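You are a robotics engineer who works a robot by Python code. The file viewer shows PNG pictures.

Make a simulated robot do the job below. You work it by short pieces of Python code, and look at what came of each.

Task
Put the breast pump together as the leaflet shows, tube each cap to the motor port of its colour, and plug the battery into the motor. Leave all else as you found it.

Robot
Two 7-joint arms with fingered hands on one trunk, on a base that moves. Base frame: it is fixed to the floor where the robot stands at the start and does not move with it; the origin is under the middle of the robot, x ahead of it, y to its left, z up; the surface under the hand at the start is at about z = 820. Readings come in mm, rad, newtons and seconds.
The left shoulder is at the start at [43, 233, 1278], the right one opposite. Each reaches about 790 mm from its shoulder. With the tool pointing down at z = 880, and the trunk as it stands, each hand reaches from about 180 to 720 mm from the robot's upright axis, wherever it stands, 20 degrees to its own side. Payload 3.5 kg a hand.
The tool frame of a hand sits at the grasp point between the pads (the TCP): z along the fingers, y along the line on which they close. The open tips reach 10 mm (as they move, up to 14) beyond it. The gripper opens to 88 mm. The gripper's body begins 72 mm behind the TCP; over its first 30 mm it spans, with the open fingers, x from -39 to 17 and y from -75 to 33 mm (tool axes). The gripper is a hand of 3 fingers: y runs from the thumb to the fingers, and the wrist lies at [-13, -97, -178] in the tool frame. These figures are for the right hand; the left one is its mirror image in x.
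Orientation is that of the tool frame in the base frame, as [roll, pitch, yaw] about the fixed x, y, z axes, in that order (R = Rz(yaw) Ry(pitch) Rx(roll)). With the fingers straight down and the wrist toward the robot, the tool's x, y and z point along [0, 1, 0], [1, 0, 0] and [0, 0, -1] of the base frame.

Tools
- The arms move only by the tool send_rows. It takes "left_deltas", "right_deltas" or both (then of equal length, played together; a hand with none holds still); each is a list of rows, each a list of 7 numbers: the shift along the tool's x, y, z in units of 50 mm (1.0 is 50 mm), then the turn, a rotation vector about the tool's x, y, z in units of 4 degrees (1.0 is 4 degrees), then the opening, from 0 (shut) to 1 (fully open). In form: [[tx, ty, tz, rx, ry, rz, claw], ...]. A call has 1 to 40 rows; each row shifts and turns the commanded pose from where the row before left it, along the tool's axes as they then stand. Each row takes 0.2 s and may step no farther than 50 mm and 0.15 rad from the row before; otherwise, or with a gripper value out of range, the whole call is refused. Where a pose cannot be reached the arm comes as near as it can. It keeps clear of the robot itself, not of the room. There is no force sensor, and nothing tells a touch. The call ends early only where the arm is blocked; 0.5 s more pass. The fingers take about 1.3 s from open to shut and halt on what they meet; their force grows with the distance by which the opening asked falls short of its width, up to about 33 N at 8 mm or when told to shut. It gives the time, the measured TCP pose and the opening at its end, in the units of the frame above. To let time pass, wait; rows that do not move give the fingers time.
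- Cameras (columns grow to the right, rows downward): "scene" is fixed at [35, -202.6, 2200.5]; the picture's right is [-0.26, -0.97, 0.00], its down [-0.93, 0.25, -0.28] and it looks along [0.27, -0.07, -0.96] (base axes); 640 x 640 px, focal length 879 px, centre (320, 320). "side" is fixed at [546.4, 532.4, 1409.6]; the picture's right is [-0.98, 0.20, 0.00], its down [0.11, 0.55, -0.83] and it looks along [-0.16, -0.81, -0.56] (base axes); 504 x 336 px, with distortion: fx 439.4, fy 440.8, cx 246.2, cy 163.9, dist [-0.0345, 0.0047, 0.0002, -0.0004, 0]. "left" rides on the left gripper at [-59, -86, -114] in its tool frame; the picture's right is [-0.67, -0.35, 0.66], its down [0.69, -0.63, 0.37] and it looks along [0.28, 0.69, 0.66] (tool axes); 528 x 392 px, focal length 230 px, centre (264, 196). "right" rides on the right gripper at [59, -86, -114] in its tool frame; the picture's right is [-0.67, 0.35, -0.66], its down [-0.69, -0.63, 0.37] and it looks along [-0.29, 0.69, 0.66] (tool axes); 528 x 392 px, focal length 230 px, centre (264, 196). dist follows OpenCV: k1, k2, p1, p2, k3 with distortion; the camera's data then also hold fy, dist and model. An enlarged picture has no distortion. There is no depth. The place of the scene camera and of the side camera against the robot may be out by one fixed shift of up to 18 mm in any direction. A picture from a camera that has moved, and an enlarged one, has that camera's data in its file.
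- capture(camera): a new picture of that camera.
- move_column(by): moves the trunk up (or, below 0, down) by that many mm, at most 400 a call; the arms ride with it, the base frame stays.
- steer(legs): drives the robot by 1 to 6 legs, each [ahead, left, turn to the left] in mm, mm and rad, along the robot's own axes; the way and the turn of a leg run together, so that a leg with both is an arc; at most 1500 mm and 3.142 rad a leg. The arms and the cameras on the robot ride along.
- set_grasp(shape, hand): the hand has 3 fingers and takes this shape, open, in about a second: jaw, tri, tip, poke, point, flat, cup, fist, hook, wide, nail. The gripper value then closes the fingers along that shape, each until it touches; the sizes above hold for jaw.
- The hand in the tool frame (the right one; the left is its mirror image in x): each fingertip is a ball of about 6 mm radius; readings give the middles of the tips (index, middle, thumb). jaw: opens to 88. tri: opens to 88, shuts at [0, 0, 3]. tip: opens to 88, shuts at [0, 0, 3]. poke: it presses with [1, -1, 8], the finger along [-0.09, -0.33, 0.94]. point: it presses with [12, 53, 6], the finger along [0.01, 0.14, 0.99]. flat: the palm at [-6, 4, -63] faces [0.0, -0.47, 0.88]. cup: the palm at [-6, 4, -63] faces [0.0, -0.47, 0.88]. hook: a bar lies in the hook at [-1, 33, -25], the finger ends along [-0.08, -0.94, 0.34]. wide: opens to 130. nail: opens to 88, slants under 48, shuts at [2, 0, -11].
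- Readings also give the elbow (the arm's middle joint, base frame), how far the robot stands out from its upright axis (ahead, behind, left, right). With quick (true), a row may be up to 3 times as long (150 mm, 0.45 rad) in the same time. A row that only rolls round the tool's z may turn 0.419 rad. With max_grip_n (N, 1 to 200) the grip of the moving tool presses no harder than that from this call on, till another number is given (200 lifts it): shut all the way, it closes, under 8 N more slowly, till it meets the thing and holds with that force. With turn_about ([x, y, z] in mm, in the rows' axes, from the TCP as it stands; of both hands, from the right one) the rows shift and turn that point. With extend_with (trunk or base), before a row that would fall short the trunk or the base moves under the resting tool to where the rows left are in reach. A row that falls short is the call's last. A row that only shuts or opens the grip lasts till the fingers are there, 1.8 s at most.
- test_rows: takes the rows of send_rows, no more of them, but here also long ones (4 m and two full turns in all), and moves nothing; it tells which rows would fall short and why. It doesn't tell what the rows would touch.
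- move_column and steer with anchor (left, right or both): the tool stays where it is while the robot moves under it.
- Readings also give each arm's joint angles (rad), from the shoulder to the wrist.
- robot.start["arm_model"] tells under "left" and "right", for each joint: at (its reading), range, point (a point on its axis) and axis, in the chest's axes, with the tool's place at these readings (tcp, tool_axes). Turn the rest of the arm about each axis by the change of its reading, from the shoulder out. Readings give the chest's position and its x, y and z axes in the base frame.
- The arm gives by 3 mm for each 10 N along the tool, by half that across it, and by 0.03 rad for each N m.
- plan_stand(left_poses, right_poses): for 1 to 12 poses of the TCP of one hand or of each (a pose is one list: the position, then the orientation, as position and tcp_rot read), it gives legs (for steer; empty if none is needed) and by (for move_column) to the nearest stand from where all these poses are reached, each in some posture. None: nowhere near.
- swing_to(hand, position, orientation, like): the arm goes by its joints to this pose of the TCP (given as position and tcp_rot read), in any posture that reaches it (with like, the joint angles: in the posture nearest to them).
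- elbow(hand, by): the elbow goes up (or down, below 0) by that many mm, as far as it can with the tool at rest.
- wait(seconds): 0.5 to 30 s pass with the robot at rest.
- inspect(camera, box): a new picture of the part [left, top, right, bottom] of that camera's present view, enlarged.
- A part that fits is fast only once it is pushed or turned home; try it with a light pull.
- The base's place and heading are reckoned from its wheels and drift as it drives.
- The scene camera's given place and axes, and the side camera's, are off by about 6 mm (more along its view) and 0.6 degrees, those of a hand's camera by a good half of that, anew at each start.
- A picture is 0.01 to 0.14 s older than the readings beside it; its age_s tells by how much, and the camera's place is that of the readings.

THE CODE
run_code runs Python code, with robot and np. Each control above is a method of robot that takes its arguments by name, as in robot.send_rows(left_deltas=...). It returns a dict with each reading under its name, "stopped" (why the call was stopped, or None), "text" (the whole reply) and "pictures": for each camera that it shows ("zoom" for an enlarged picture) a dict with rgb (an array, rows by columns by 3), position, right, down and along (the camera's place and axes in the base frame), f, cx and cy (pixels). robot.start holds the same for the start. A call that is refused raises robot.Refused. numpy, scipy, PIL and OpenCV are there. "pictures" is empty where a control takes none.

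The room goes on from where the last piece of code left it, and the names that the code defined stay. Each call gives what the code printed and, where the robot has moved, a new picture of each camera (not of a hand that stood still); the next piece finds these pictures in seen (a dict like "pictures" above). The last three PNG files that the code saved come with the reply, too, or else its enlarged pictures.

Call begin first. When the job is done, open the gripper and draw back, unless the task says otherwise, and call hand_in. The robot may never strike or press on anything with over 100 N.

Request:
begin()

```text
The code runs in /workdir/runs/start0.
clock: 0.0
left_position: [468.2, -19.9, 1095.3]
left_tcp_rot: [-3.14, -0.002, 1.571]
left_width: 87.6
left_shape: jaw
left_fingertips: [[-5.0, 49.8, 2.4], [8.9, 50.7, 3.8], [-0.1, -50.3, 1.2]]
left_joint angles: [1.792, 0.593, -1.545, 1.833, 1.578, -1.609, 2.204]
left_elbow: [334.9, 269.6, 1347.0]
right_position: [369.1, -389.1, 1089.0]
right_tcp_rot: [-3.141, -0.002, 1.572]
right_width: 87.6
right_shape: jaw
right_fingertips: [[5.8, 48.6, 2.0], [-9.0, 50.3, 3.6], [-0.2, -49.6, 0.6]]
right_joint angles: [-0.168, 2.536, -0.326, 2.281, 0.717, -0.162, 1.808]
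right_elbow: [84.9, -421.2, 1487.9]
trunk travel left (down, up): [-331.0, 123.0]
robot x, y, heading: [-0.5, -0.8, -0.003]
stands out: [531.0, 230.0, 326.0, 492.0]
chest position: [-15.4, -2.0, 1255.9]
chest axes: [[0.999, 0.0001, -0.0441], [0.0, 1.0, 0.0012], [0.0441, -0.0012, 0.999]]
at 0 s; pictures: scene, right, left, side
```

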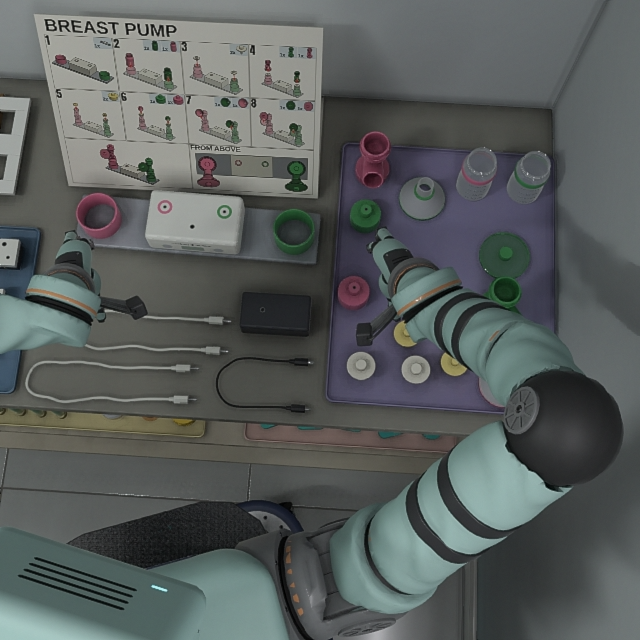

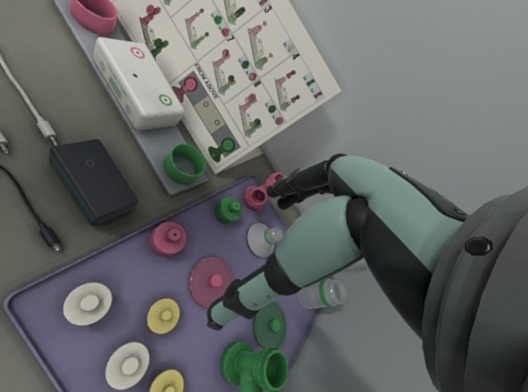

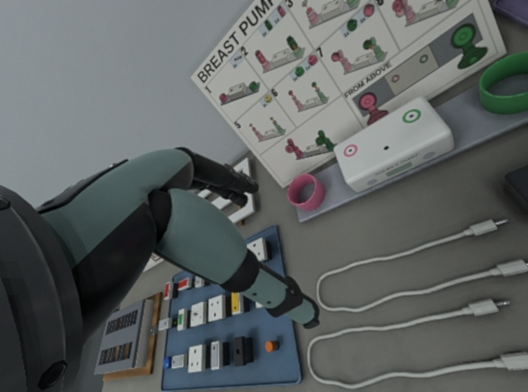

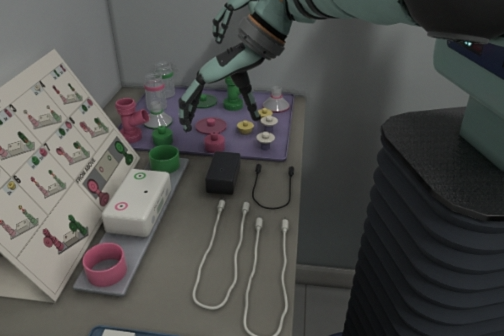

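```python
from PIL import Image
import json
print({k:v for k,v in robot.start.items() if k not in('pictures','text')})
def save(p,name):
    Image.fromarray(p['rgb']).save(name)
r=robot.inspect(camera='scene',box=[30,0,330,210]); save(r['pictures']['zoom'],'a.png'); print(r['pictures']['zoom']['rgb'].shape, {k:v for k,v in r['pictures']['zoom'].items() if k!='rgb'})
r=robot.inspect(camera='scene',box=[40,30,185,150]); save(r['pictures']['zoom'],'b.png')
r=robot.inspect(camera='scene',box=[180,35,325,155]); save(r['pictures']['zoom'],'c.png')
```

```text
{'stopped': None, 'clock': 0.0, 'left_position': [468.2, -19.9, 1095.3], 'left_tcp_rot': [-3.14, -0.002, 1.571], 'left_width': 87.6, 'left_shape': 'jaw', 'left_fingertips': [[-5.0, 49.8, 2.4], [8.9, 50.7, 3.8], [-0.1, -50.3, 1.2]], 'left_joint angles': [1.792, 0.593, -1.545, 1.833, 1.578, -1.609, 2.204], 'left_elbow': [334.9, 269.6, 1347.0], 'right_position': [369.1, -389.1, 1089.0], 'right_tcp_rot': [-3.141, -0.002, 1.572], 'right_width': 87.6, 'right_shape': 'jaw', 'right_fingertips': [[5.8, 48.6, 2.0], [-9.0, 50.3, 3.6], [-0.2, -49.6, 0.6]], 'right_joint angles': [-0.168, 2.536, -0.326, 2.281, 0.717, -0.162, 1.808], 'right_elbow': [84.9, -421.2, 1487.9], 'trunk travel left (down, up)': [-331.0, 123.0], 'robot x, y, heading': [-0.5, -0.8, -0.003], 'stands out': [531.0, 230.0, 326.0, 492.0], 'chest position': [-15.4, -2.0, 1255.9], 'chest axes': [[0.999, 0.0001, -0.0441], [0.0, 1.0, 0.0012], [0.0441, -0.0012, 0.999]], 'arm_model': {'left': {'at': [1.79333, 0.59306, -1.54549, 1.83242, 1.57708, -1.60902, 2.20418], 'range': [[-1.15192, 2.96706], [-0.40143, 2.56563], [-2.56563, 2.56563], [0.03491, 2.51327], [-2.86234, 2.86234], [-2.86234, 2.86234], [-3.00197, 3.00197]], 'point': [[37.4, 174.6, 0.9], [56.8, 234.8, 24.1], [141.1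, 254.1, 50.2], [345.8, 272.0, 105.4], [376.2, 182.8, 87.8], [381.2, -4.6, 36.3], [416.3, -4.7, -6.1]], 'axis': [[0.0005, -0.9557, -0.2943], [-0.2225, -0.2871, 0.9317], [-0.9332, -0.2138, -0.2888], [0.2296, 0.2633, -0.937], [-0.0257, 0.964, 0.2646], [-0.8566, 0.5125, -0.0601], [-0.6372, 0.0012, 0.7707]], 'slides': [False, False, False, False, False, False, False], 'tcp': [486.0, -17.6, -136.9], 'tool_axes': [[0.0, 1.0, -0.0015], [0.999, 0.0, 0.0451], [0.0451, -0.0015, -0.999]]}, 'right': {'at': [-0.1679, 2.53631, -0.32707, 2.28132, 0.71716, -0.16301, 1.80746], 'range': [[-1.15192, 2.96706], [-0.40143, 2.56563], [-2.56563, 2.56563], [0.03491, 2.51327], [-2.86234, 2.86234], [-2.86234, 2.86234], [-3.00197, 3.00197]], 'point': [[37.4, -171.5, 1.3], [34.1, -238.8, 1.7], [43.2, -290.3, 75.3], [90.4, -419.6, 237.6], [165.2, -425.4, 177.8], [283.8, -398.8, 26.1], [318.9, -398.8, -16.2]], 'axis': [[-0.0007, -0.955, 0.2967], [-0.9863, 0.0496, 0.1576], [0.1015, -0.5706, 0.8149], [0.4403, 0.7603, 0.4775], [0.6101, 0.1369, -0.7804], [0.9674, 0.2033, 0.151], [0.6375, -0.001, -0.7705]], 'slides': [False, False, False, False, False, False, False], 'tcp': [388.7, -386.3, -147.1], 'tool_axes': [[0.0, 1.0, -0.0013], [0.999, 0.0001, 0.0454], [0.0454, -0.0013, -0.999]]}}}
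(640, 640, 3) {'position': array([  35. , -202.6, 2200.5]), 'right': array([-0.256 , -0.9667,  0.    ]), 'down': array([-0.9279,  0.2457, -0.2804]), 'along': array([ 0.2711, -0.0718, -0.9599]), 'f': 1875.6, 'cx': 618.7, 'cy': 682.7, 'age_s': 0.089}
at 0 s; pictures: a.png, b.png, c.png
```

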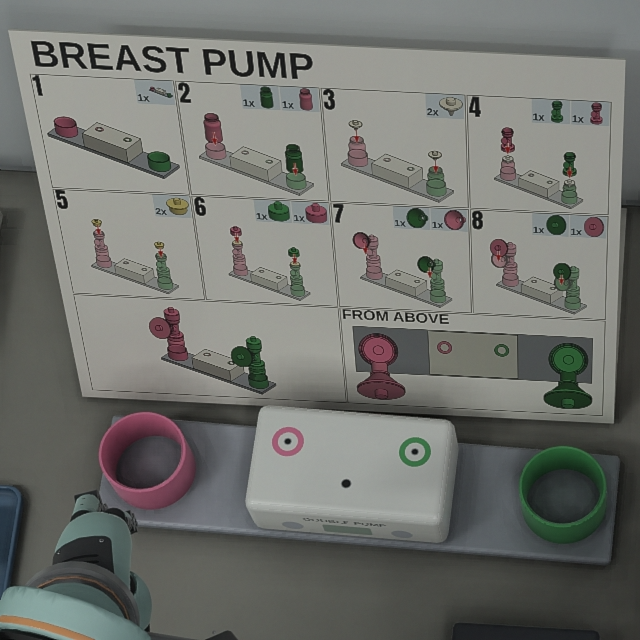

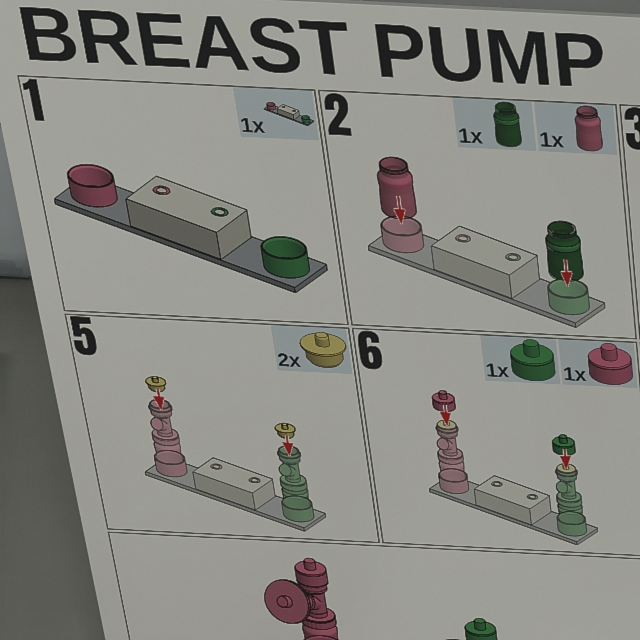

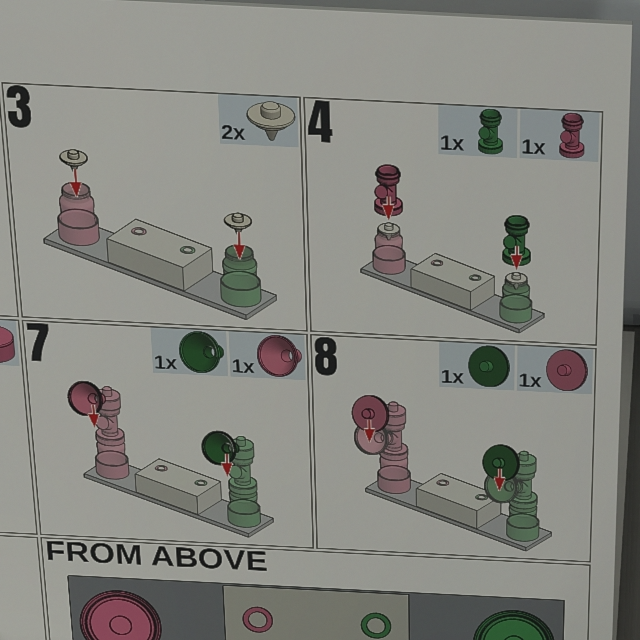

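```python
def zoom(cam,box,name):
    r=robot.inspect(camera=cam,box=box); p=r['pictures']['zoom']; save(p,name); return p
zoom('scene',[85,130,175,200],'a.png')
zoom('scene',[185,125,325,205],'b.png')
zoom('scene',[185,90,325,155],'c.png')
```

```text
at 0 s; pictures: a.png, b.png, c.png
```

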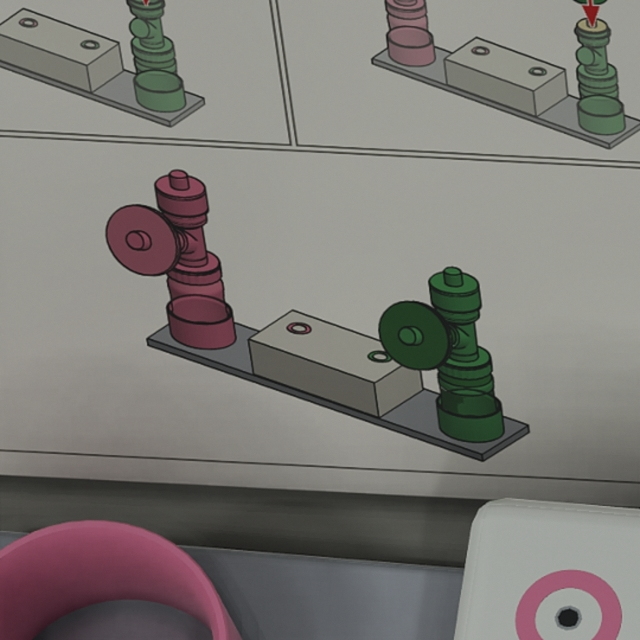

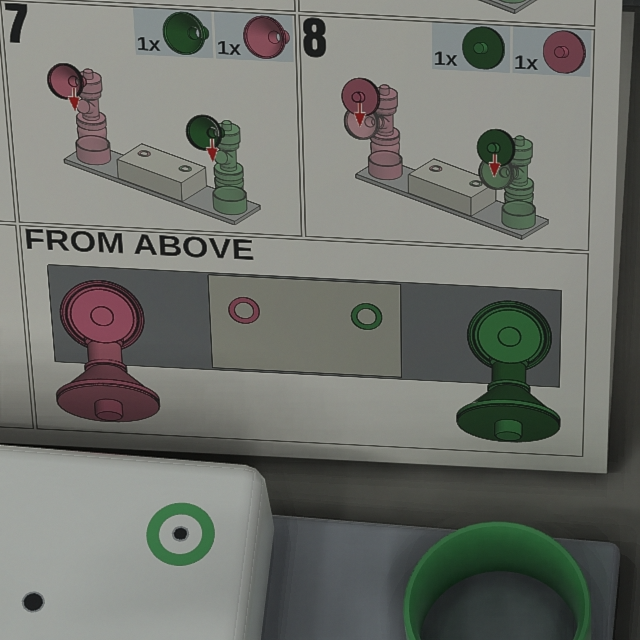

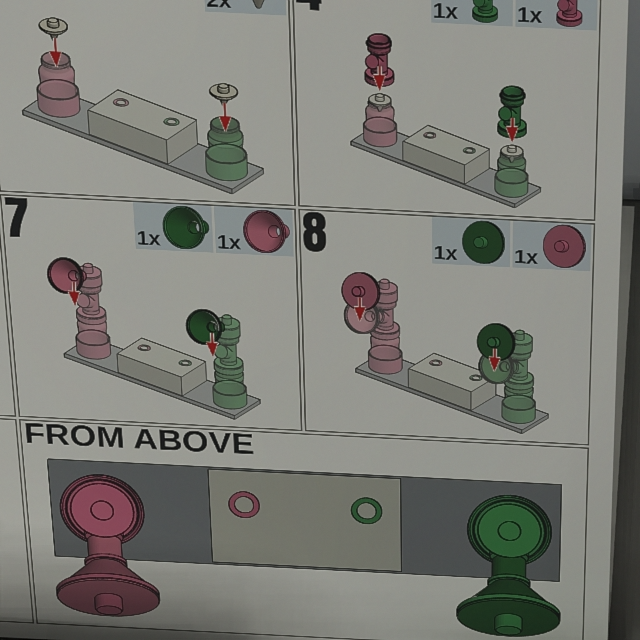

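```python
zoom('scene',[330,110,570,420],'a.png')
zoom('side',[100,50,310,180],'b.png')
zoom('right',[130,150,370,392],'c.png')
```

```text
at 0 s; pictures: a.png, b.png, c.png
```

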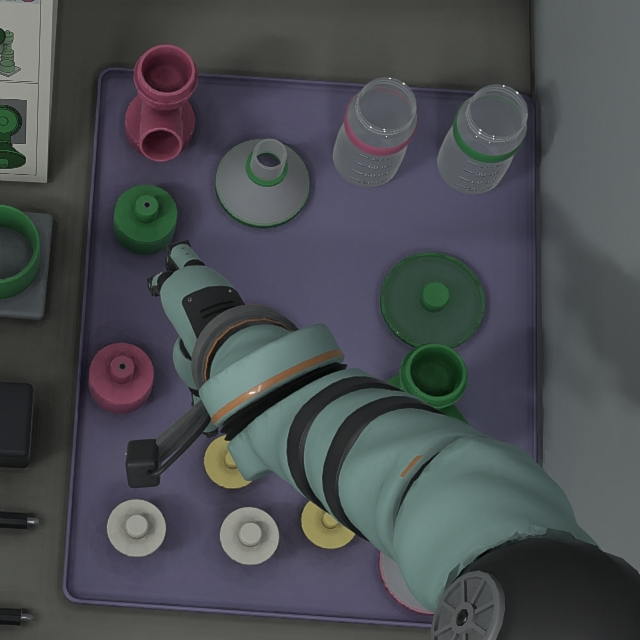

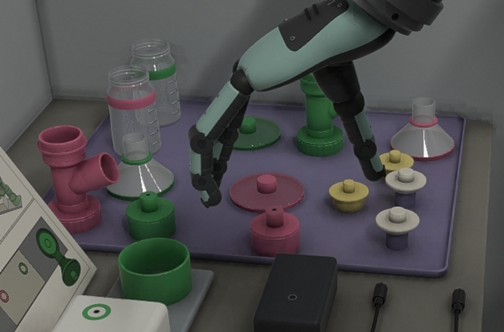

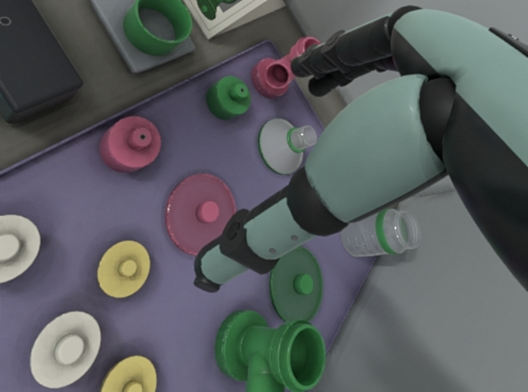

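```python
lib = r'''
import numpy as np, cv2
from PIL import Image, ImageDraw
from scipy.spatial.transform import Rotation as Rot
np.set_printoptions(precision=2, suppress=True, linewidth=160)
S={'last':robot.start}
def save(p,name):
    Image.fromarray(p['rgb'] if isinstance(p,dict) else p).save(name)
def zoom(cam,box,name=None):
    r=robot.inspect(camera=cam,box=[int(round(b)) for b in box]); p=r['pictures']['zoom']
    if name: save(p,name)
    return p
def cap(cam,name=None):
    r=robot.capture(camera=cam); p=r['pictures'][cam]
    if name: save(p,name)
    return p
def ray(p,u,v):
    fx=p['f']; fy=p.get('fy',fx)
    x=(u-p['cx'])/fx; y=(v-p['cy'])/fy
    if p.get('dist') is not None:
        K=np.array([[fx,0,p['cx']],[0,fy,p['cy']],[0,0,1.]])
        x,y=cv2.undistortPoints(np.array([[[u,v]]],float),K,np.array(p['dist'],float))[0,0]
    d=np.array(p['along'])+x*np.array(p['right'])+y*np.array(p['down'])
    return np.array(p['position'],float), d/np.linalg.norm(d)
def onz(p,u,v,z):
    o,d=ray(p,u,v); return o+d*(z-o[2])/d[2]
def proj(p,X):
    X=np.array(X,float); q=X-np.array(p['position'])
    w=q@np.array(p['along']); x=q@np.array(p['right'])/w; y=q@np.array(p['down'])/w
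    if p.get('dist') is not None:
        k1,k2,p1,p2,k3=p['dist']; r2=x*x+y*y; k=1+k1*r2+k2*r2**2+k3*r2**3
        x,y=x*k+2*p1*x*y+p2*(r2+2*x*x), y*k+p1*(r2+2*y*y)+2*p2*x*y
    return np.stack([p['cx']+p['f']*x, p['cy']+p.get('fy',p['f'])*y],-1)
def tri(*obs):
    A=np.zeros((3,3)); b=np.zeros(3); rs=[]
    for p,u,v in obs:
        o,d=ray(p,u,v); M=np.eye(3)-np.outer(d,d); A+=M; b+=M@o; rs.append((o,M))
    X=np.linalg.solve(A,b)
    return X,np.array([np.linalg.norm(M@(X-o)) for o,M in rs])
def pose(h):
    r=S['last']; return np.array(r[h+'_position'],float), Rot.from_euler('xyz',r[h+'_tcp_rot']).as_matrix()
def rpy(R): return Rot.from_matrix(R).as_euler('xyz')
def Rz(d): return Rot.from_euler('z',d,degrees=True).as_matrix()
def Ry(d): return Rot.from_euler('y',d,degrees=True).as_matrix()
def Rx(d): return Rot.from_euler('x',d,degrees=True).as_matrix()
R0=np.array([[0,1,0],[1,0,0],[0,0,-1.]]).T
def st(h=None):
    r=S['last']
    for k in ([h] if h else ['left','right']):
        p,R=pose(k)
        print(k,p,'y',R[:,1],'z',R[:,2],'w',r[k+'_width'],'J',np.array(r[k+'_joint angles']),'el',r[k+'_elbow'])
    if r.get('stopped'): print('STOPPED',r['stopped'])
def upd(r):
    S['last']=r
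    if r.get('stopped'): print('STOPPED:',r['stopped'])
    return r
'''
open('lib.py','w').write(lib); exec(lib)
sc=robot.start['pictures']['scene']; sd=robot.start['pictures']['side']
print({k:v for k,v in sd.items() if k!='rgb'})
for n,a,b in [('pink port',(165,207),(122,206)),('green port',(224,212),(140,176)),('pink ring',(98,213),(103,257)),('green ring',(294,228),(164,153)),('batt',(262,310),(222,173)),('pinkcap',(353,286),(214,137)),('valve',(361,364),(265,136))]:
    print(n,tri((sc,*a),(sd,*b)))
print(robot.start['text'])
```

```text
{'position': array([ 546.4,  532.4, 1409.6]), 'right': array([-0.98,  0.2 ,  0.  ]), 'down': array([ 0.11,  0.55, -0.83]), 'along': array([-0.16, -0.81, -0.56]), 'f': 439.4, 'cx': 246.2, 'cy': 163.9, 'fy': 440.8, 'dist': array([-0.03,  0.  ,  0.  , -0.  ,  0.  ]), 'model': 'radial', 'age_s': 0.087}
pink port (array([ 644.47, -108.93,  908.74]), array([0.52, 0.52]))
green port (array([ 612.66, -197.75,  907.91]), array([0.71, 0.71]))
pink ring (array([671.4 ,  -1.83, 893.21]), array([2.59, 2.59]))
green ring (array([ 563.6 , -299.56,  891.85]), array([0.15, 0.15]))
batt (array([ 447.74, -217.65,  878.82]), array([0.31, 0.31]))
pinkcap (array([ 446.33, -365.37,  881.65]), array([1.91, 1.91]))
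valve (array([ 324.17, -344.69,  881.13]), array([1.05, 1.05]))
clock: 0.0
left_position: [468.2, -19.9, 1095.3]
left_tcp_rot: [-3.14, -0.002, 1.571]
left_width: 87.6
left_shape: jaw
left_fingertips: [[-5.0, 49.8, 2.4], [8.9, 50.7, 3.8], [-0.1, -50.3, 1.2]]
left_joint angles: [1.792, 0.593, -1.545, 1.833, 1.578, -1.609, 2.204]
left_elbow: [334.9, 269.6, 1347.0]
right_position: [369.1, -389.1, 1089.0]
right_tcp_rot: [-3.141, -0.002, 1.572]
right_width: 87.6
right_shape: jaw
right_fingertips: [[5.8, 48.6, 2.0], [-9.0, 50.3, 3.6], [-0.2, -49.6, 0.6]]
right_joint angles: [-0.168, 2.536, -0.326, 2.281, 0.717, -0.162, 1.808]
right_elbow: [84.9, -421.2, 1487.9]
trunk travel left (down, up): [-331.0, 123.0]
robot x, y, heading: [-0.5, -0.8, -0.003]
stands out: [531.0, 230.0, 326.0, 492.0]
chest position: [-15.4, -2.0, 1255.9]
chest axes: [[0.999, 0.0001, -0.0441], [0.0, 1.0, 0.0012], [0.0441, -0.0012, 0.999]]
at 0 s; pictures: none, as the robot has not moved
```

```python
for n,a,b in [('tray near-left corner',(327,400),(287,161)),('dock corner',(317,263),(187,159)),('tray far right',(555,147),(149,88)),('wall corner',(553,109),(121,88))]:
    print(n,tri((sc,*a),(sd,*b)))
for n,a in [('edge L',(0,405)),('edge R',(480,430)),('back L',(0,78)),('back R',(553,109)),('rightwall',(556,330)),('bottle p',(472,188)),('bottle g',(525,192)),('pconn',(374,170)),('gconn',(500,310)),('pshield',(505,388))]:
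    print(n,onz(sc,*a,845))
zoom('scene',[0,280,330,460],'a.png')
zoom('side',[170,140,320,336],'b.png')
zoom('scene',[130,170,330,350],'c.png')
```

```text
tray near-left corner (array([ 287.87, -280.76,  847.47]), array([0.69, 0.69]))
dock corner (array([ 512.24, -323.97,  853.09]), array([1.99, 1.99]))
tray far right (array([ 602.17, -765.68,  847.92]), array([8.21, 8.21]))
wall corner (array([ 682.63, -791.72,  840.75]), array([1.12, 1.12]))
edge L [412.07 214.62 845.  ]
edge R [ 182.7 -498.2  845. ]
back L [986.58 123.59 845.  ]
back R [ 681.83 -790.22  845.  ]
rightwall [ 304.99 -664.94  845.  ]
bottle p [ 575.77 -609.95  845.  ]
bottle g [ 546.03 -693.68  845.  ]
pconn [ 649.82 -459.85  845.  ]
gconn [ 359.8 -588.7  845. ]
pshield [ 235.88 -556.41  845.  ]
at 0 s; pictures: a.png, b.png, c.png
```

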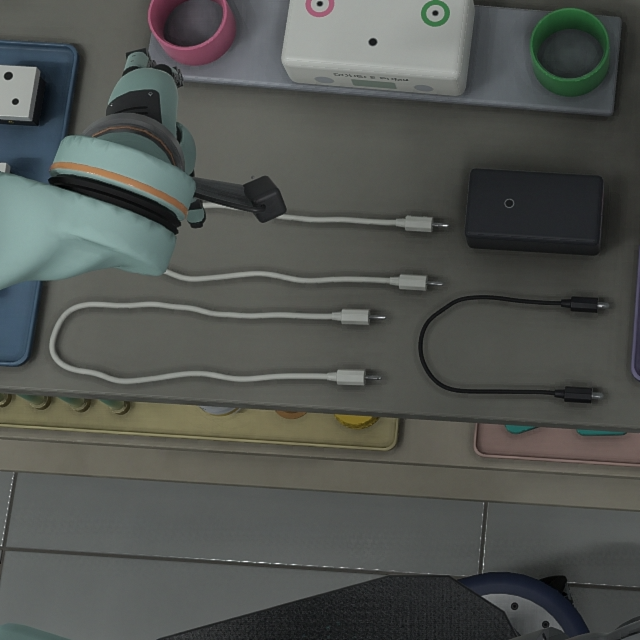

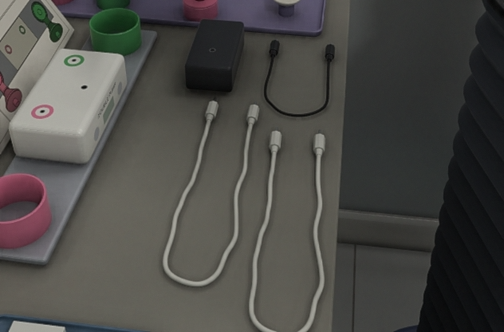

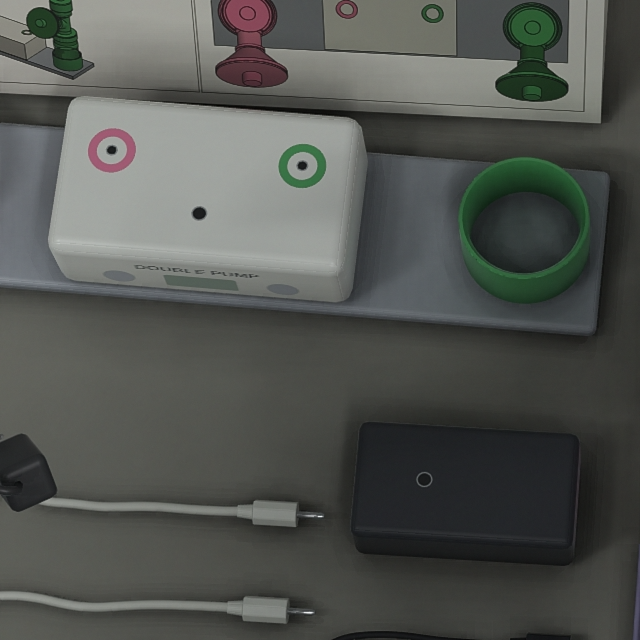

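```python
lib2 = r'''
TH=-18.0
RT=Rz(TH)   # table axes in base: u ahead, v left
def T(u,v,z): return RT@np.array([u,v,z],float)
def toT(p): return np.array(p,float)@RT
def Rdown(yaw=0,pitch=0,roll=0):
    # yaw: heading of tool y relative to table ahead; pitch>0: fingers tip forward; roll about heading
    return RT@Rz(yaw)@Ry(-pitch)@Rx(roll)@R0
G={'left':1.0,'right':1.0}
def mkrows(p0,Ra,way,g,step=40,ang=7.5):
    rows=[]; p=np.array(p0,float); R=Ra
    for w in way:
        p1=np.array(w[0],float) if w[0] is not None else p; R1=w[1] if w[1] is not None else R
        s=w[2] if len(w)>2 else step
        rv=Rot.from_matrix(R.T@R1).as_rotvec()
        n=int(max(1,np.ceil(np.linalg.norm(p1-p)/s-1e-6),np.ceil(np.degrees(np.linalg.norm(rv))/ang-1e-6)))
        dp=(p1-p)/n; dR=Rot.from_rotvec(rv/n).as_matrix()
        for i in range(n):
            rows.append([*map(float,(R.T@dp)/50),*map(float,np.degrees(rv/n)/4),float(g)])
            R=R@dR
        p=p1;R=R1
    return rows
def test(h,way,step=45,ang=8):
    p,R=pose(h); rows=mkrows(p,R,way,G[h],step,ang)
    r=robot.test_rows(**{h+'_deltas':rows}); return r
AM=robot.start['arm_model']
def fk(h,q,r=None):
    r=r or S['last']; m=AM[h]; Rr=np.eye(3); t=np.zeros(3); pts=[]; axs=[]
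    for i in range(7):
        a=np.array(m['axis'][i]); a=a/np.linalg.norm(a); c=np.array(m['point'][i])
        pts.append(Rr@c+t); axs.append(Rr@a)
        Ri=Rot.from_rotvec(a*(q[i]-m['at'][i])).as_matrix()
        t=Rr@(c-Ri@c)+t; Rr=Rr@Ri
    C=np.array(r['chest axes']).T; o=np.array(r['chest position'])
    return C@(Rr@np.array(m['tcp'])+t)+o, C@Rr@np.array(m['tool_axes']).T, np.array(pts)@C.T+o, np.array(axs)@C.T
'''
open('lib2.py','w').write(lib2); exec(lib2)
import time
for h in ['left','right']:
    o=fk(h,S['last'][h+'_joint angles']); print(o[0],toT(o[2]))
r=test('right',[(T(450,-100,1100),Rdown(0))]); print(r)
r=test('right',[(T(732,-493,1050),Rdown(-25)),(T(732,-493,930),None)]); print(r['text'])
r=test('right',[(T(640,204,1080),Rdown(45))]); print(r['text'])
```

```text
[ 463.57  -19.39 1097.13] [[ -32.41  170.95 1255.36]
 [ -31.6   234.5  1277.73]
 [  43.64  279.24 1300.  ]
 [ 234.96  360.25 1345.88]
 [ 290.61  284.55 1326.84]
 [ 350.97  107.16 1275.01]
 [ 382.47  117.33 1231.03]]
[ 366.69 -387.64 1091.52] [[  74.56 -158.2  1255.34]
 [  92.23 -223.22 1255.81]
 [ 119.92 -268.49 1328.86]
 [ 211.61 -374.89 1488.73]
 [ 281.96 -357.97 1425.74]
 [ 380.07 -297.8  1269.08]
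 [ 411.62 -287.41 1225.3 ]]
{'stopped': None, 'text': 'every row is in reach\nright fingertips at the last pose, as now bent (base frame): [[444.0, -243.0, 1100.0], [441.0, -257.0, 1099.0], [349.0, -217.0, 1100.0]]', 'every row is in reach': '', 'right fingertips at the last pose, as now bent (base frame)': [[444.0, -243.0, 1100.0], [441.0, -257.0, 1099.0], [349.0, -217.0, 1100.0]], 'pictures': {}}
right hand would fall short: row 10, 11 (row 10: the arm is stretched; short by 10.0 mm and 0.0 rad; the last pose is in reach with the trunk moved by -150.0 mm; with extend_with the robot looks for a place from which the rows are in reach)
right fingertips at the last pose, as now bent (base frame): [[582.0, -724.0, 931.0], [573.0, -735.0, 930.0], [506.0, -660.0, 931.0]]
every row is in reach
right fingertips at the last pose, as now bent (base frame): [[712.0, 24.0, 1079.0], [720.0, 12.0, 1078.0], [626.0, -26.0, 1080.0]]
at 0 s; pictures: scene, side
```

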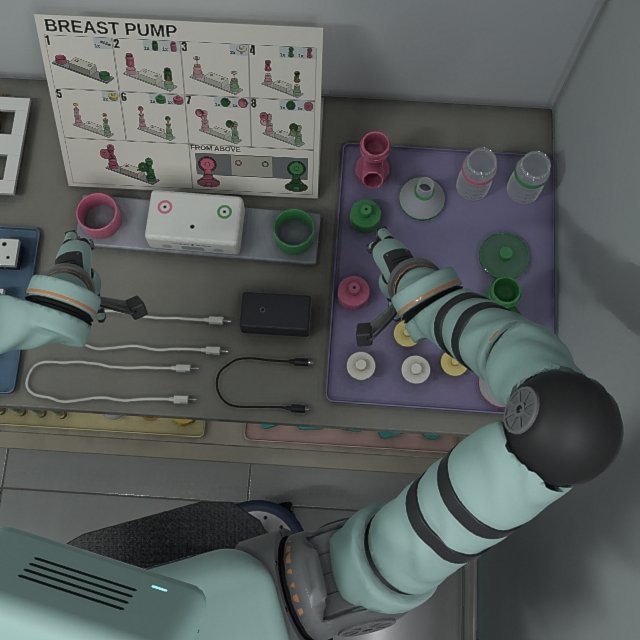

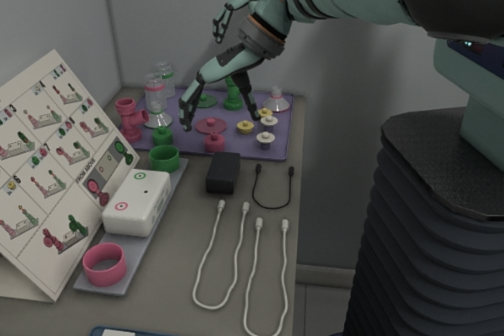

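```python
lib3 = r'''
CMD={h:pose(h) for h in ('left','right')}
def sync(h): CMD[h]=pose(h)
def go(h,way,g=None,step=40,ang=7.5,grip=None,quiet=False,**kw):
    if isinstance(way,tuple): way=[way]
    if g is not None: G[h]=g
    p,R=CMD[h]; rows=mkrows(p,R,way,G[h],step,ang)
    if grip is not None: kw['max_grip_n']=grip
    for i in range(0,len(rows),40):
        ch=rows[i:i+40]
        r=upd(robot.send_rows(**{h+'_deltas':ch},**kw))
        for w in ch:
            p=p+R@np.array(w[:3])*50; R=R@Rot.from_rotvec(np.radians(np.array(w[3:6])*4)).as_matrix()
        CMD[h]=(p,R)
        if r.get('stopped'):
            print(r['text'][:600]); sync(h); break
    pm,Rm=pose(h)
    if not quiet: print(h,'at T',toT(pm),'err',toT(pm-p),'rot',np.degrees(toT(Rot.from_matrix(Rm@R.T).as_rotvec())),'w',r[h+'_width'],'elb',toT(r[h+'_elbow']).round(0))
    return r
def grip(h,g,n=None,**kw):
    return go(h,(None,None),g=g,grip=n,**kw)
'''
open('lib3.py','w').write(lib3); exec(lib3)
r=go('left',(T(430,380,1120),Rdown(0)))
print(r['text']); print(r['pictures'].keys())
r=go('right',(T(470,-60,1120),Rdown(10)))
st()
```

```text
left at T [ 426.1   379.44 1121.6 ] err [-3.9  -0.56  1.6 ] rot [-0.29 -0.03 -0.04] w 87.6 elb [  69.  516. 1327.]
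clock: 2.6
left_position: [522.5, 229.2, 1121.6]
left_tcp_rot: [3.141, 0.005, 1.256]
left_width: 87.6
left_shape: jaw
left_fingertips: [[-5.0, 49.8, 2.4], [8.9, 50.7, 3.8], [-0.1, -50.3, 1.2]]
left_joint angles: [1.494, 1.326, -1.367, 1.883, 1.628, -1.082, 0.998]
left_elbow: [225.0, 469.8, 1326.9]
right_position: [369.1, -386.9, 1089.4]
right_tcp_rot: [-3.14, -0.002, 1.572]
right_width: 87.6
right_shape: jaw
right_fingertips: [[5.8, 48.6, 2.0], [-9.0, 50.3, 3.6], [-0.2, -49.6, 0.6]]
right_joint angles: [-0.171, 2.538, -0.326, 2.279, 0.717, -0.159, 1.806]
right_elbow: [84.9, -421.2, 1487.9]
left joints allow a turn about the tool's z of: [1.745, -2.094]
trunk travel left (down, up): [-331.0, 123.0]
robot x, y, heading: [-0.5, -0.8, -0.003]
stands out: [589.0, 230.0, 541.0, 491.0]
chest position: [-15.6, 0.1, 1255.9]
chest axes: [[0.999, 0.0001, -0.0439], [-0.0001, 1.0, 0.0002], [0.0439, -0.0002, 0.999]]
dict_keys([])
right at T [ 468.37  -60.   1121.5 ] err [-1.63 -0.    1.5 ] rot [-0.15 -0.12  0.22] w 87.7 elb [ 302. -331. 1437.]
left [ 522.8  229.7 1121.2] y [ 0.95 -0.31 -0.  ] z [-0. -0. -1.] w 87.6 J [ 1.5   1.33 -1.37  1.89  1.63 -1.08  1.  ] el [226.4, 469.6, 1328.7]
right [ 426.9 -201.8 1121.5] y [ 0.99 -0.14  0.  ] z [ 0. -0. -1.] w 87.7 J [-0.86  2.56  0.96  2.18  1.54 -1.1   1.97] el [184.7, -407.8, 1437.4]
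at 5 s; pictures: scene, right, left, side
```

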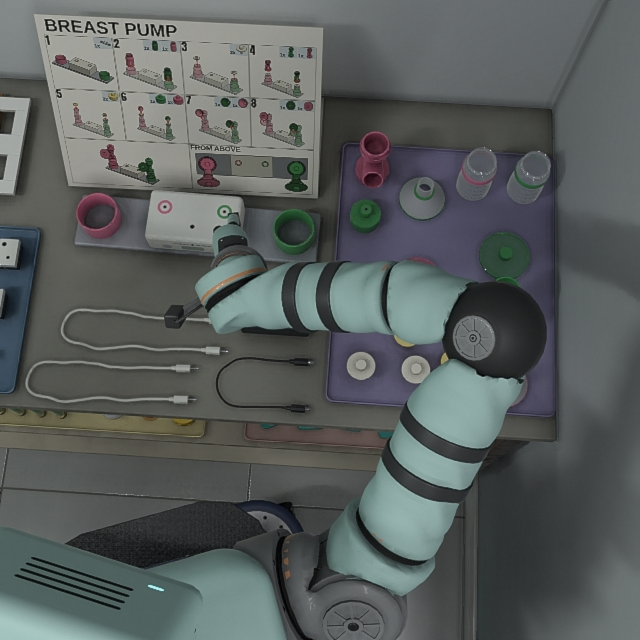

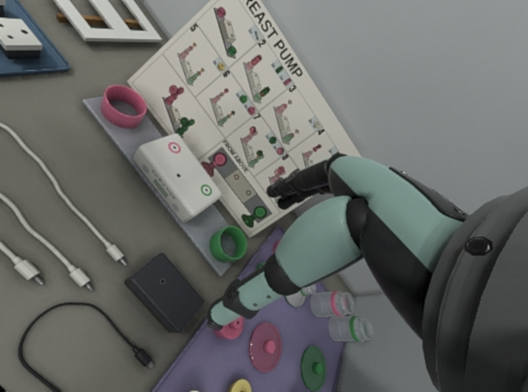

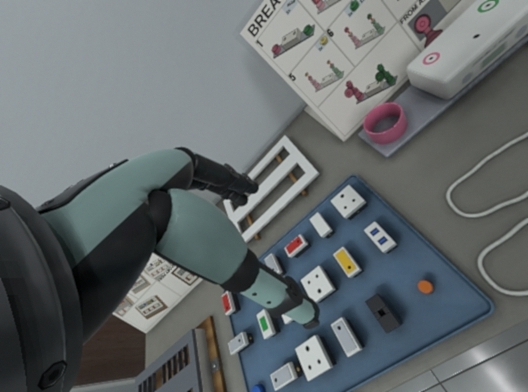

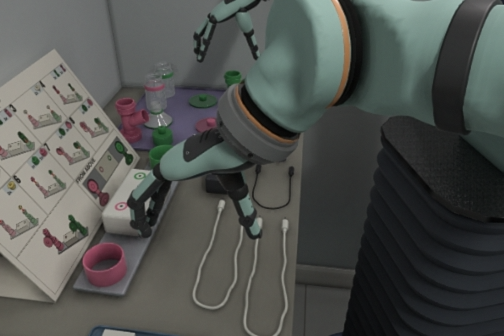

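```python
sync('left')
r=go('left',[(T(300,400,1120),Rdown(0)),(T(230,400,1050),Rdown(0))])
PTS={'pp':np.array([644.47,-108.93,908.74]),'gp':np.array([612.66,-197.75,907.91]),'bj':np.array([447.74,-217.65,878.82]),'pc':np.array([446.33,-365.37,881.65])}
PTS['mj']=onz(sc,192.2,226.6,908.3); PTS['gc']=onz(sc,367.5,209,881)
print(PTS)
def zat(cam,X,half,base=None,name=None):
    b=base or cap(cam); u,v=proj(b,X); H,W=b['rgb'].shape[:2]
    if (np.array(X)-b['position'])@b['along']<=0 or not(0<=u<W and 0<=v<H): return None
    hw=half*W/H; u=np.clip(u,hw,W-hw); v=np.clip(v,half,H-half)
    return zoom(cam,[u-hw,v-half,u+hw,v+half],name)
def mosaic(ims,n=3,name='a.png'):
    h=max(i.shape[0] for i in ims); w=max(i.shape[1] for i in ims); m=(len(ims)+n-1)//n
    o=np.zeros((m*h,n*w,3),np.uint8)
    for k,i in enumerate(ims): o[k//n*h:k//n*h+i.shape[0],k%n*w:k%n*w+i.shape[1]]=i
    save(o,name)
def crop(p,X,s=100):
    u,v=np.round(proj(p,X)).astype(int); im=np.pad(p['rgb'],((s,s),(s,s),(0,0)))
    u=np.clip(u,0,p['rgb'].shape[1]);v=np.clip(v,0,p['rgb'].shape[0])
    return im[v:v+2*s,u:u+2*s].copy()
ims=[]
t0=time.time()
for cam,half in [('right',33),('side',28),('scene',53)]:
    b=cap(cam)
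    for k,X in PTS.items():
        p=zat(cam,X,half,b)
        ims.append(crop(p,X) if p else np.zeros((200,200,3),np.uint8))
print(time.time()-t0)
mosaic(ims,6)
```

```text
left at T [ 230.16  400.63 1049.5 ] err [ 0.16  0.63 -0.5 ] rot [ 0.23 -0.03  0.19] w 87.6 elb [-103.  518. 1354.]
{'pp': array([ 644.47, -108.93,  908.74]), 'gp': array([ 612.66, -197.75,  907.91]), 'bj': array([ 447.74, -217.65,  878.82]), 'pc': array([ 446.33, -365.37,  881.65]), 'mj': array([ 600.28, -143.39,  908.3 ]), 'gc': array([ 569.39, -423.89,  881.  ])}
10.232047319412231
at 7 s; pictures: scene, left, side, a.png
```

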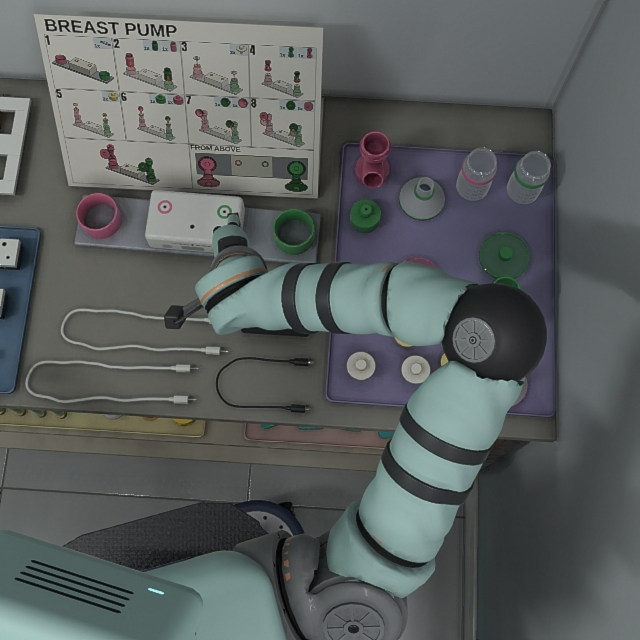

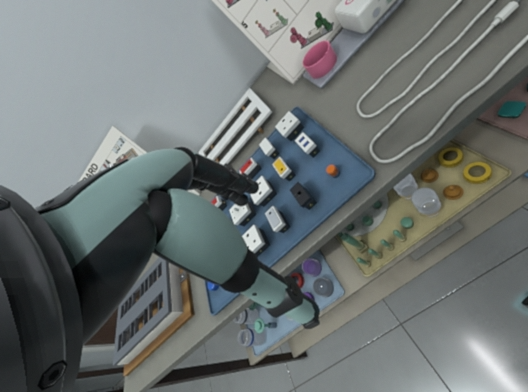

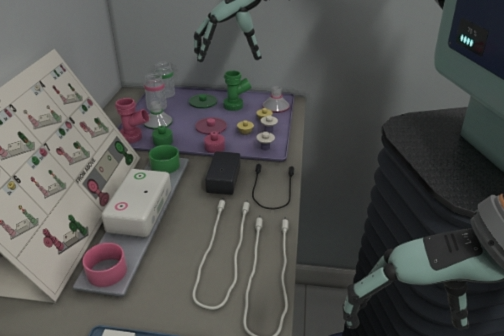

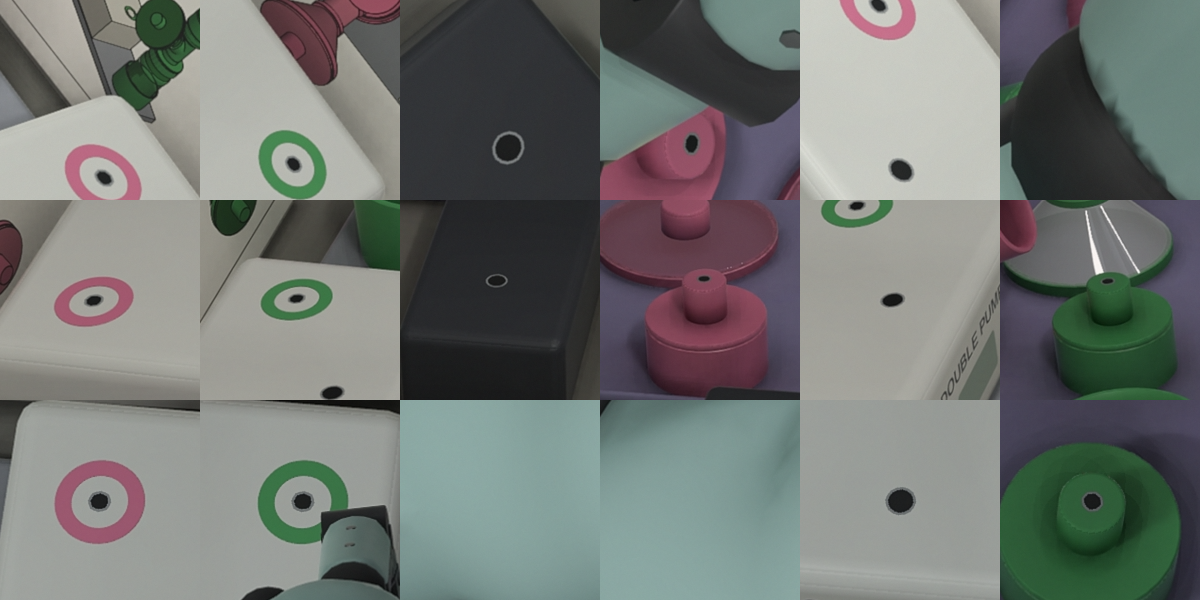

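```python
def blobs(p,amin=20,amax=3000):
    g=p['rgb'].astype(np.float32).max(2); g=cv2.GaussianBlur(g,(0,0),1.0); out=[]
    for th in (36,45,60,80):
        n,lab,stt,cen=cv2.connectedComponentsWithStats((g<th).astype(np.uint8))
        for i in range(1,n):
            x,y,w,h,a=stt[i]
            if a<amin or a>amax or x<4 or y<4 or x+w>g.shape[1]-4 or y+h>g.shape[0]-4: continue
            ys,xs=np.nonzero(lab[y:y+h,x:x+w]==i); C=np.cov(np.stack([xs,ys])); ev=np.linalg.eigvalsh(C)
            if ev[0]<=0: continue
            fill=a/(4*np.pi*np.sqrt(ev[0]*ev[1]))
            if fill<0.96 or ev[1]/ev[0]>9: continue
            m=(lab==i).astype(np.uint8); ring=cv2.dilate(m,np.ones((7,7)))-cv2.dilate(m,np.ones((3,3)))
            con=np.percentile(g[ring>0],20)-np.median(g[m>0])
            if con<12: continue
            out.append((cen[i][0],cen[i][1],a,con))
    return out
OBS=[]
def collect(cam,keys=None,shift=np.zeros(3)):
    b=cap(cam); half={'scene':53,'side':28}.get(cam,33); ims=[]
    for k in keys or PTS:
        p=zat(cam,PTS[k]+shift,half,b)
        if p is None: continue
        OBS.append(dict(cam=cam,k=k,p=p,pose=pose(cam) if cam in('left','right') else None))
collect('right'); collect('side')
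sync('right')
for w in [(T(480,-150,1030),Rdown(0)),(T(480,-50,1020),Rdown(30)),(T(520,-220,1050),Rdown(40)),(T(480,-220,1020),Rdown(20,0,20)),(T(480,-250,1020),Rdown(10,0,-20))]:
    go('right',w); robot.wait(seconds=0.5); upd(robot.wait(seconds=0.5)); collect('right'); st('right')
```

```text
right at T [ 480.27 -149.72 1029.3 ] err [ 0.27  0.28 -0.7 ] rot [-0.11  0.32  0.02] w 87.7 elb [ 310. -369. 1397.]
right [ 410.4 -290.6 1029.5] y [ 0.95 -0.31 -0.01] z [-0.01 -0.   -1.  ] w 87.7 J [-1.06  2.46  0.78  2.22  1.14 -1.04  2.22] el [180.5, -446.8, 1397.0]
right at T [ 478.02  -83.57 1023.9 ] err [ -1.98 -33.57   3.9 ] rot [  0.12   0.16 -10.04] w 87.7 elb [ 330. -337. 1388.]
right [ 429.  -227.3 1023.8] y [ 1.    0.03 -0.  ] z [-0.  0. -1.] w 87.7 J [-1.13  2.56  0.87  2.14  1.03 -0.84  1.97] el [208.0, -427.9, 1390.2]
STOPPED: stopped in row 5 (right hand): the arm was blocked; the commanded pose is now the measured one
clock: 12.7
left_position: [342.6, 308.7, 1049.0]
left_tcp_rot: [3.141, -0.006, 1.26]
left_width: 87.6
left_shape: jaw
left_fingertips: [[-5.0, 49.8, 2.4], [8.9, 50.7, 3.8], [-0.1, -50.3, 1.2]]
left_joint angles: [1.159, 1.909, -1.436, 2.489, 1.159, -0.742, 1.103]
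left_elbow: [62.1, 525.8, 1352.6]
right_position: [386.8, -396.4, 1051.9]
right_tcp_rot: [3.132, -0.013, 1.771]
right_width: 87.9
right_shape: jaw
right_fingertips: [[5.8, 48.6, 2.0], [-9.0, 50.3, 3.6], [-0.2, -49.6, 0.6]]
right_joint angles: [-0.527, 1.88, 0.279, 2.112, 1.546, -0.641, 0.672]
right_elbow: [48.8, -528.7, 1341.3]
right
right at T [ 490.36 -257.47 1051.9 ] err [-29.64 -37.47   1.9 ] rot [  0.93  -0.03 -10.53] w 87.9 elb [ 210. -488. 1341.]
right [ 386.1 -395.4 1053.8] y [0.98 0.2  0.01] z [ 0.01  0.01 -1.  ] w 87.9 J [-0.53  1.88  0.28  2.11  1.54 -0.64  0.67] el [44.8, -528.1, 1339.3]
right at T [ 480.15 -219.26 1021.4 ] err [0.15 0.74 1.4 ] rot [-0.17 -0.21  0.02] w 87.9 elb [ 249. -448. 1381.]
right [ 390.5 -357.8 1021.8] y [1.   0.03 0.  ] z [-0.01  0.34 -0.94] w 87.9 J [-0.81  2.14  0.27  2.05  1.66 -0.09  0.7 ] el [95.6, -498.0, 1382.1]
right at T [ 480.62 -249.81 1022.9 ] err [0.62 0.19 2.9 ] rot [-0.28 -0.02  0.04] w 87.9 elb [ 284. -394. 1404.]
right [ 380.7 -385.7 1022.9] y [ 0.99 -0.14 -0.  ] z [-0.05 -0.34 -0.94] w 87.9 J [-0.9   2.38  0.47  2.26  1.02 -1.1   1.93] el [155.3, -464.7, 1404.5]
at 19 s; pictures: scene, right, side, 102_zoom.png, 103_zoom.png, 104_zoom.png
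```

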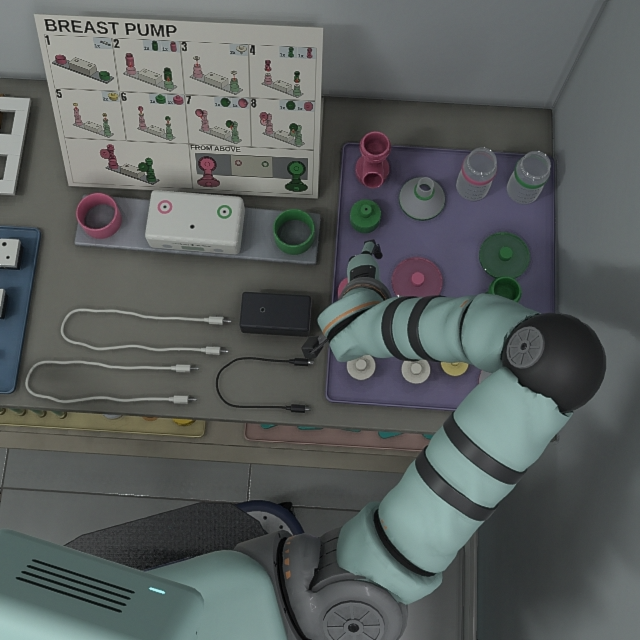

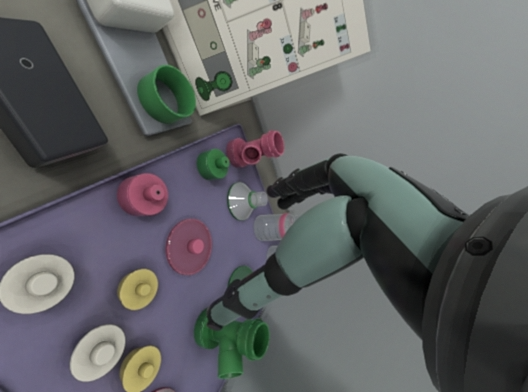

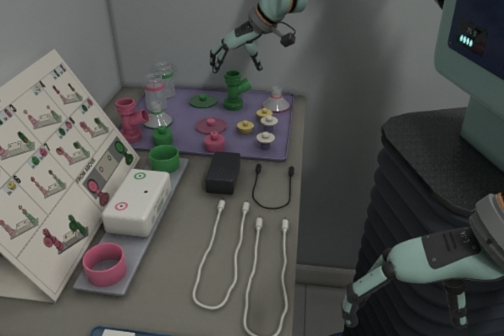

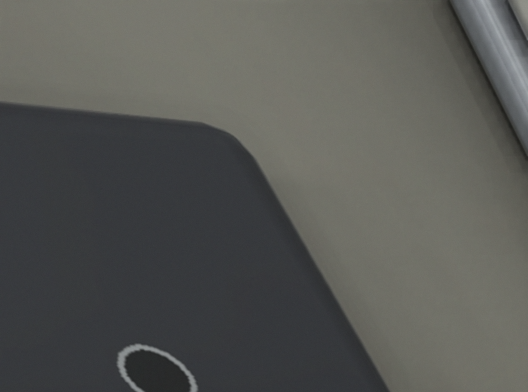

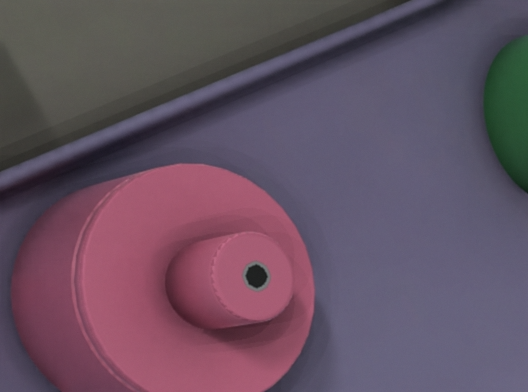

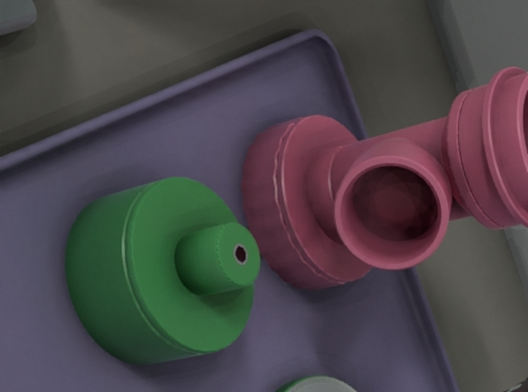

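```python
collect('scene')
ims=[]
sh=np.zeros(3)
for i,o in enumerate(OBS):
    p=o['p']; im=p['rgb'].copy(); bl=blobs(p); uv=proj(p,PTS[o['k']])
    o['bl']=bl
    for b in bl: cv2.circle(im,(int(b[0]),int(b[1])),22,(255,255,0),2)
    cv2.drawMarker(im,tuple(int(x) for x in uv),(255,0,0),0,20,2)
    im=cv2.resize(im,(200,int(200*im.shape[0]/im.shape[1])))[:150]
    cv2.putText(im,f"{i} {o['cam'][:2]} {o['k']}",(2,14),0,0.5,(0,255,255),1); ims.append(im)
mosaic(ims,7)
```

```text
at 19 s; pictures: a.png
```

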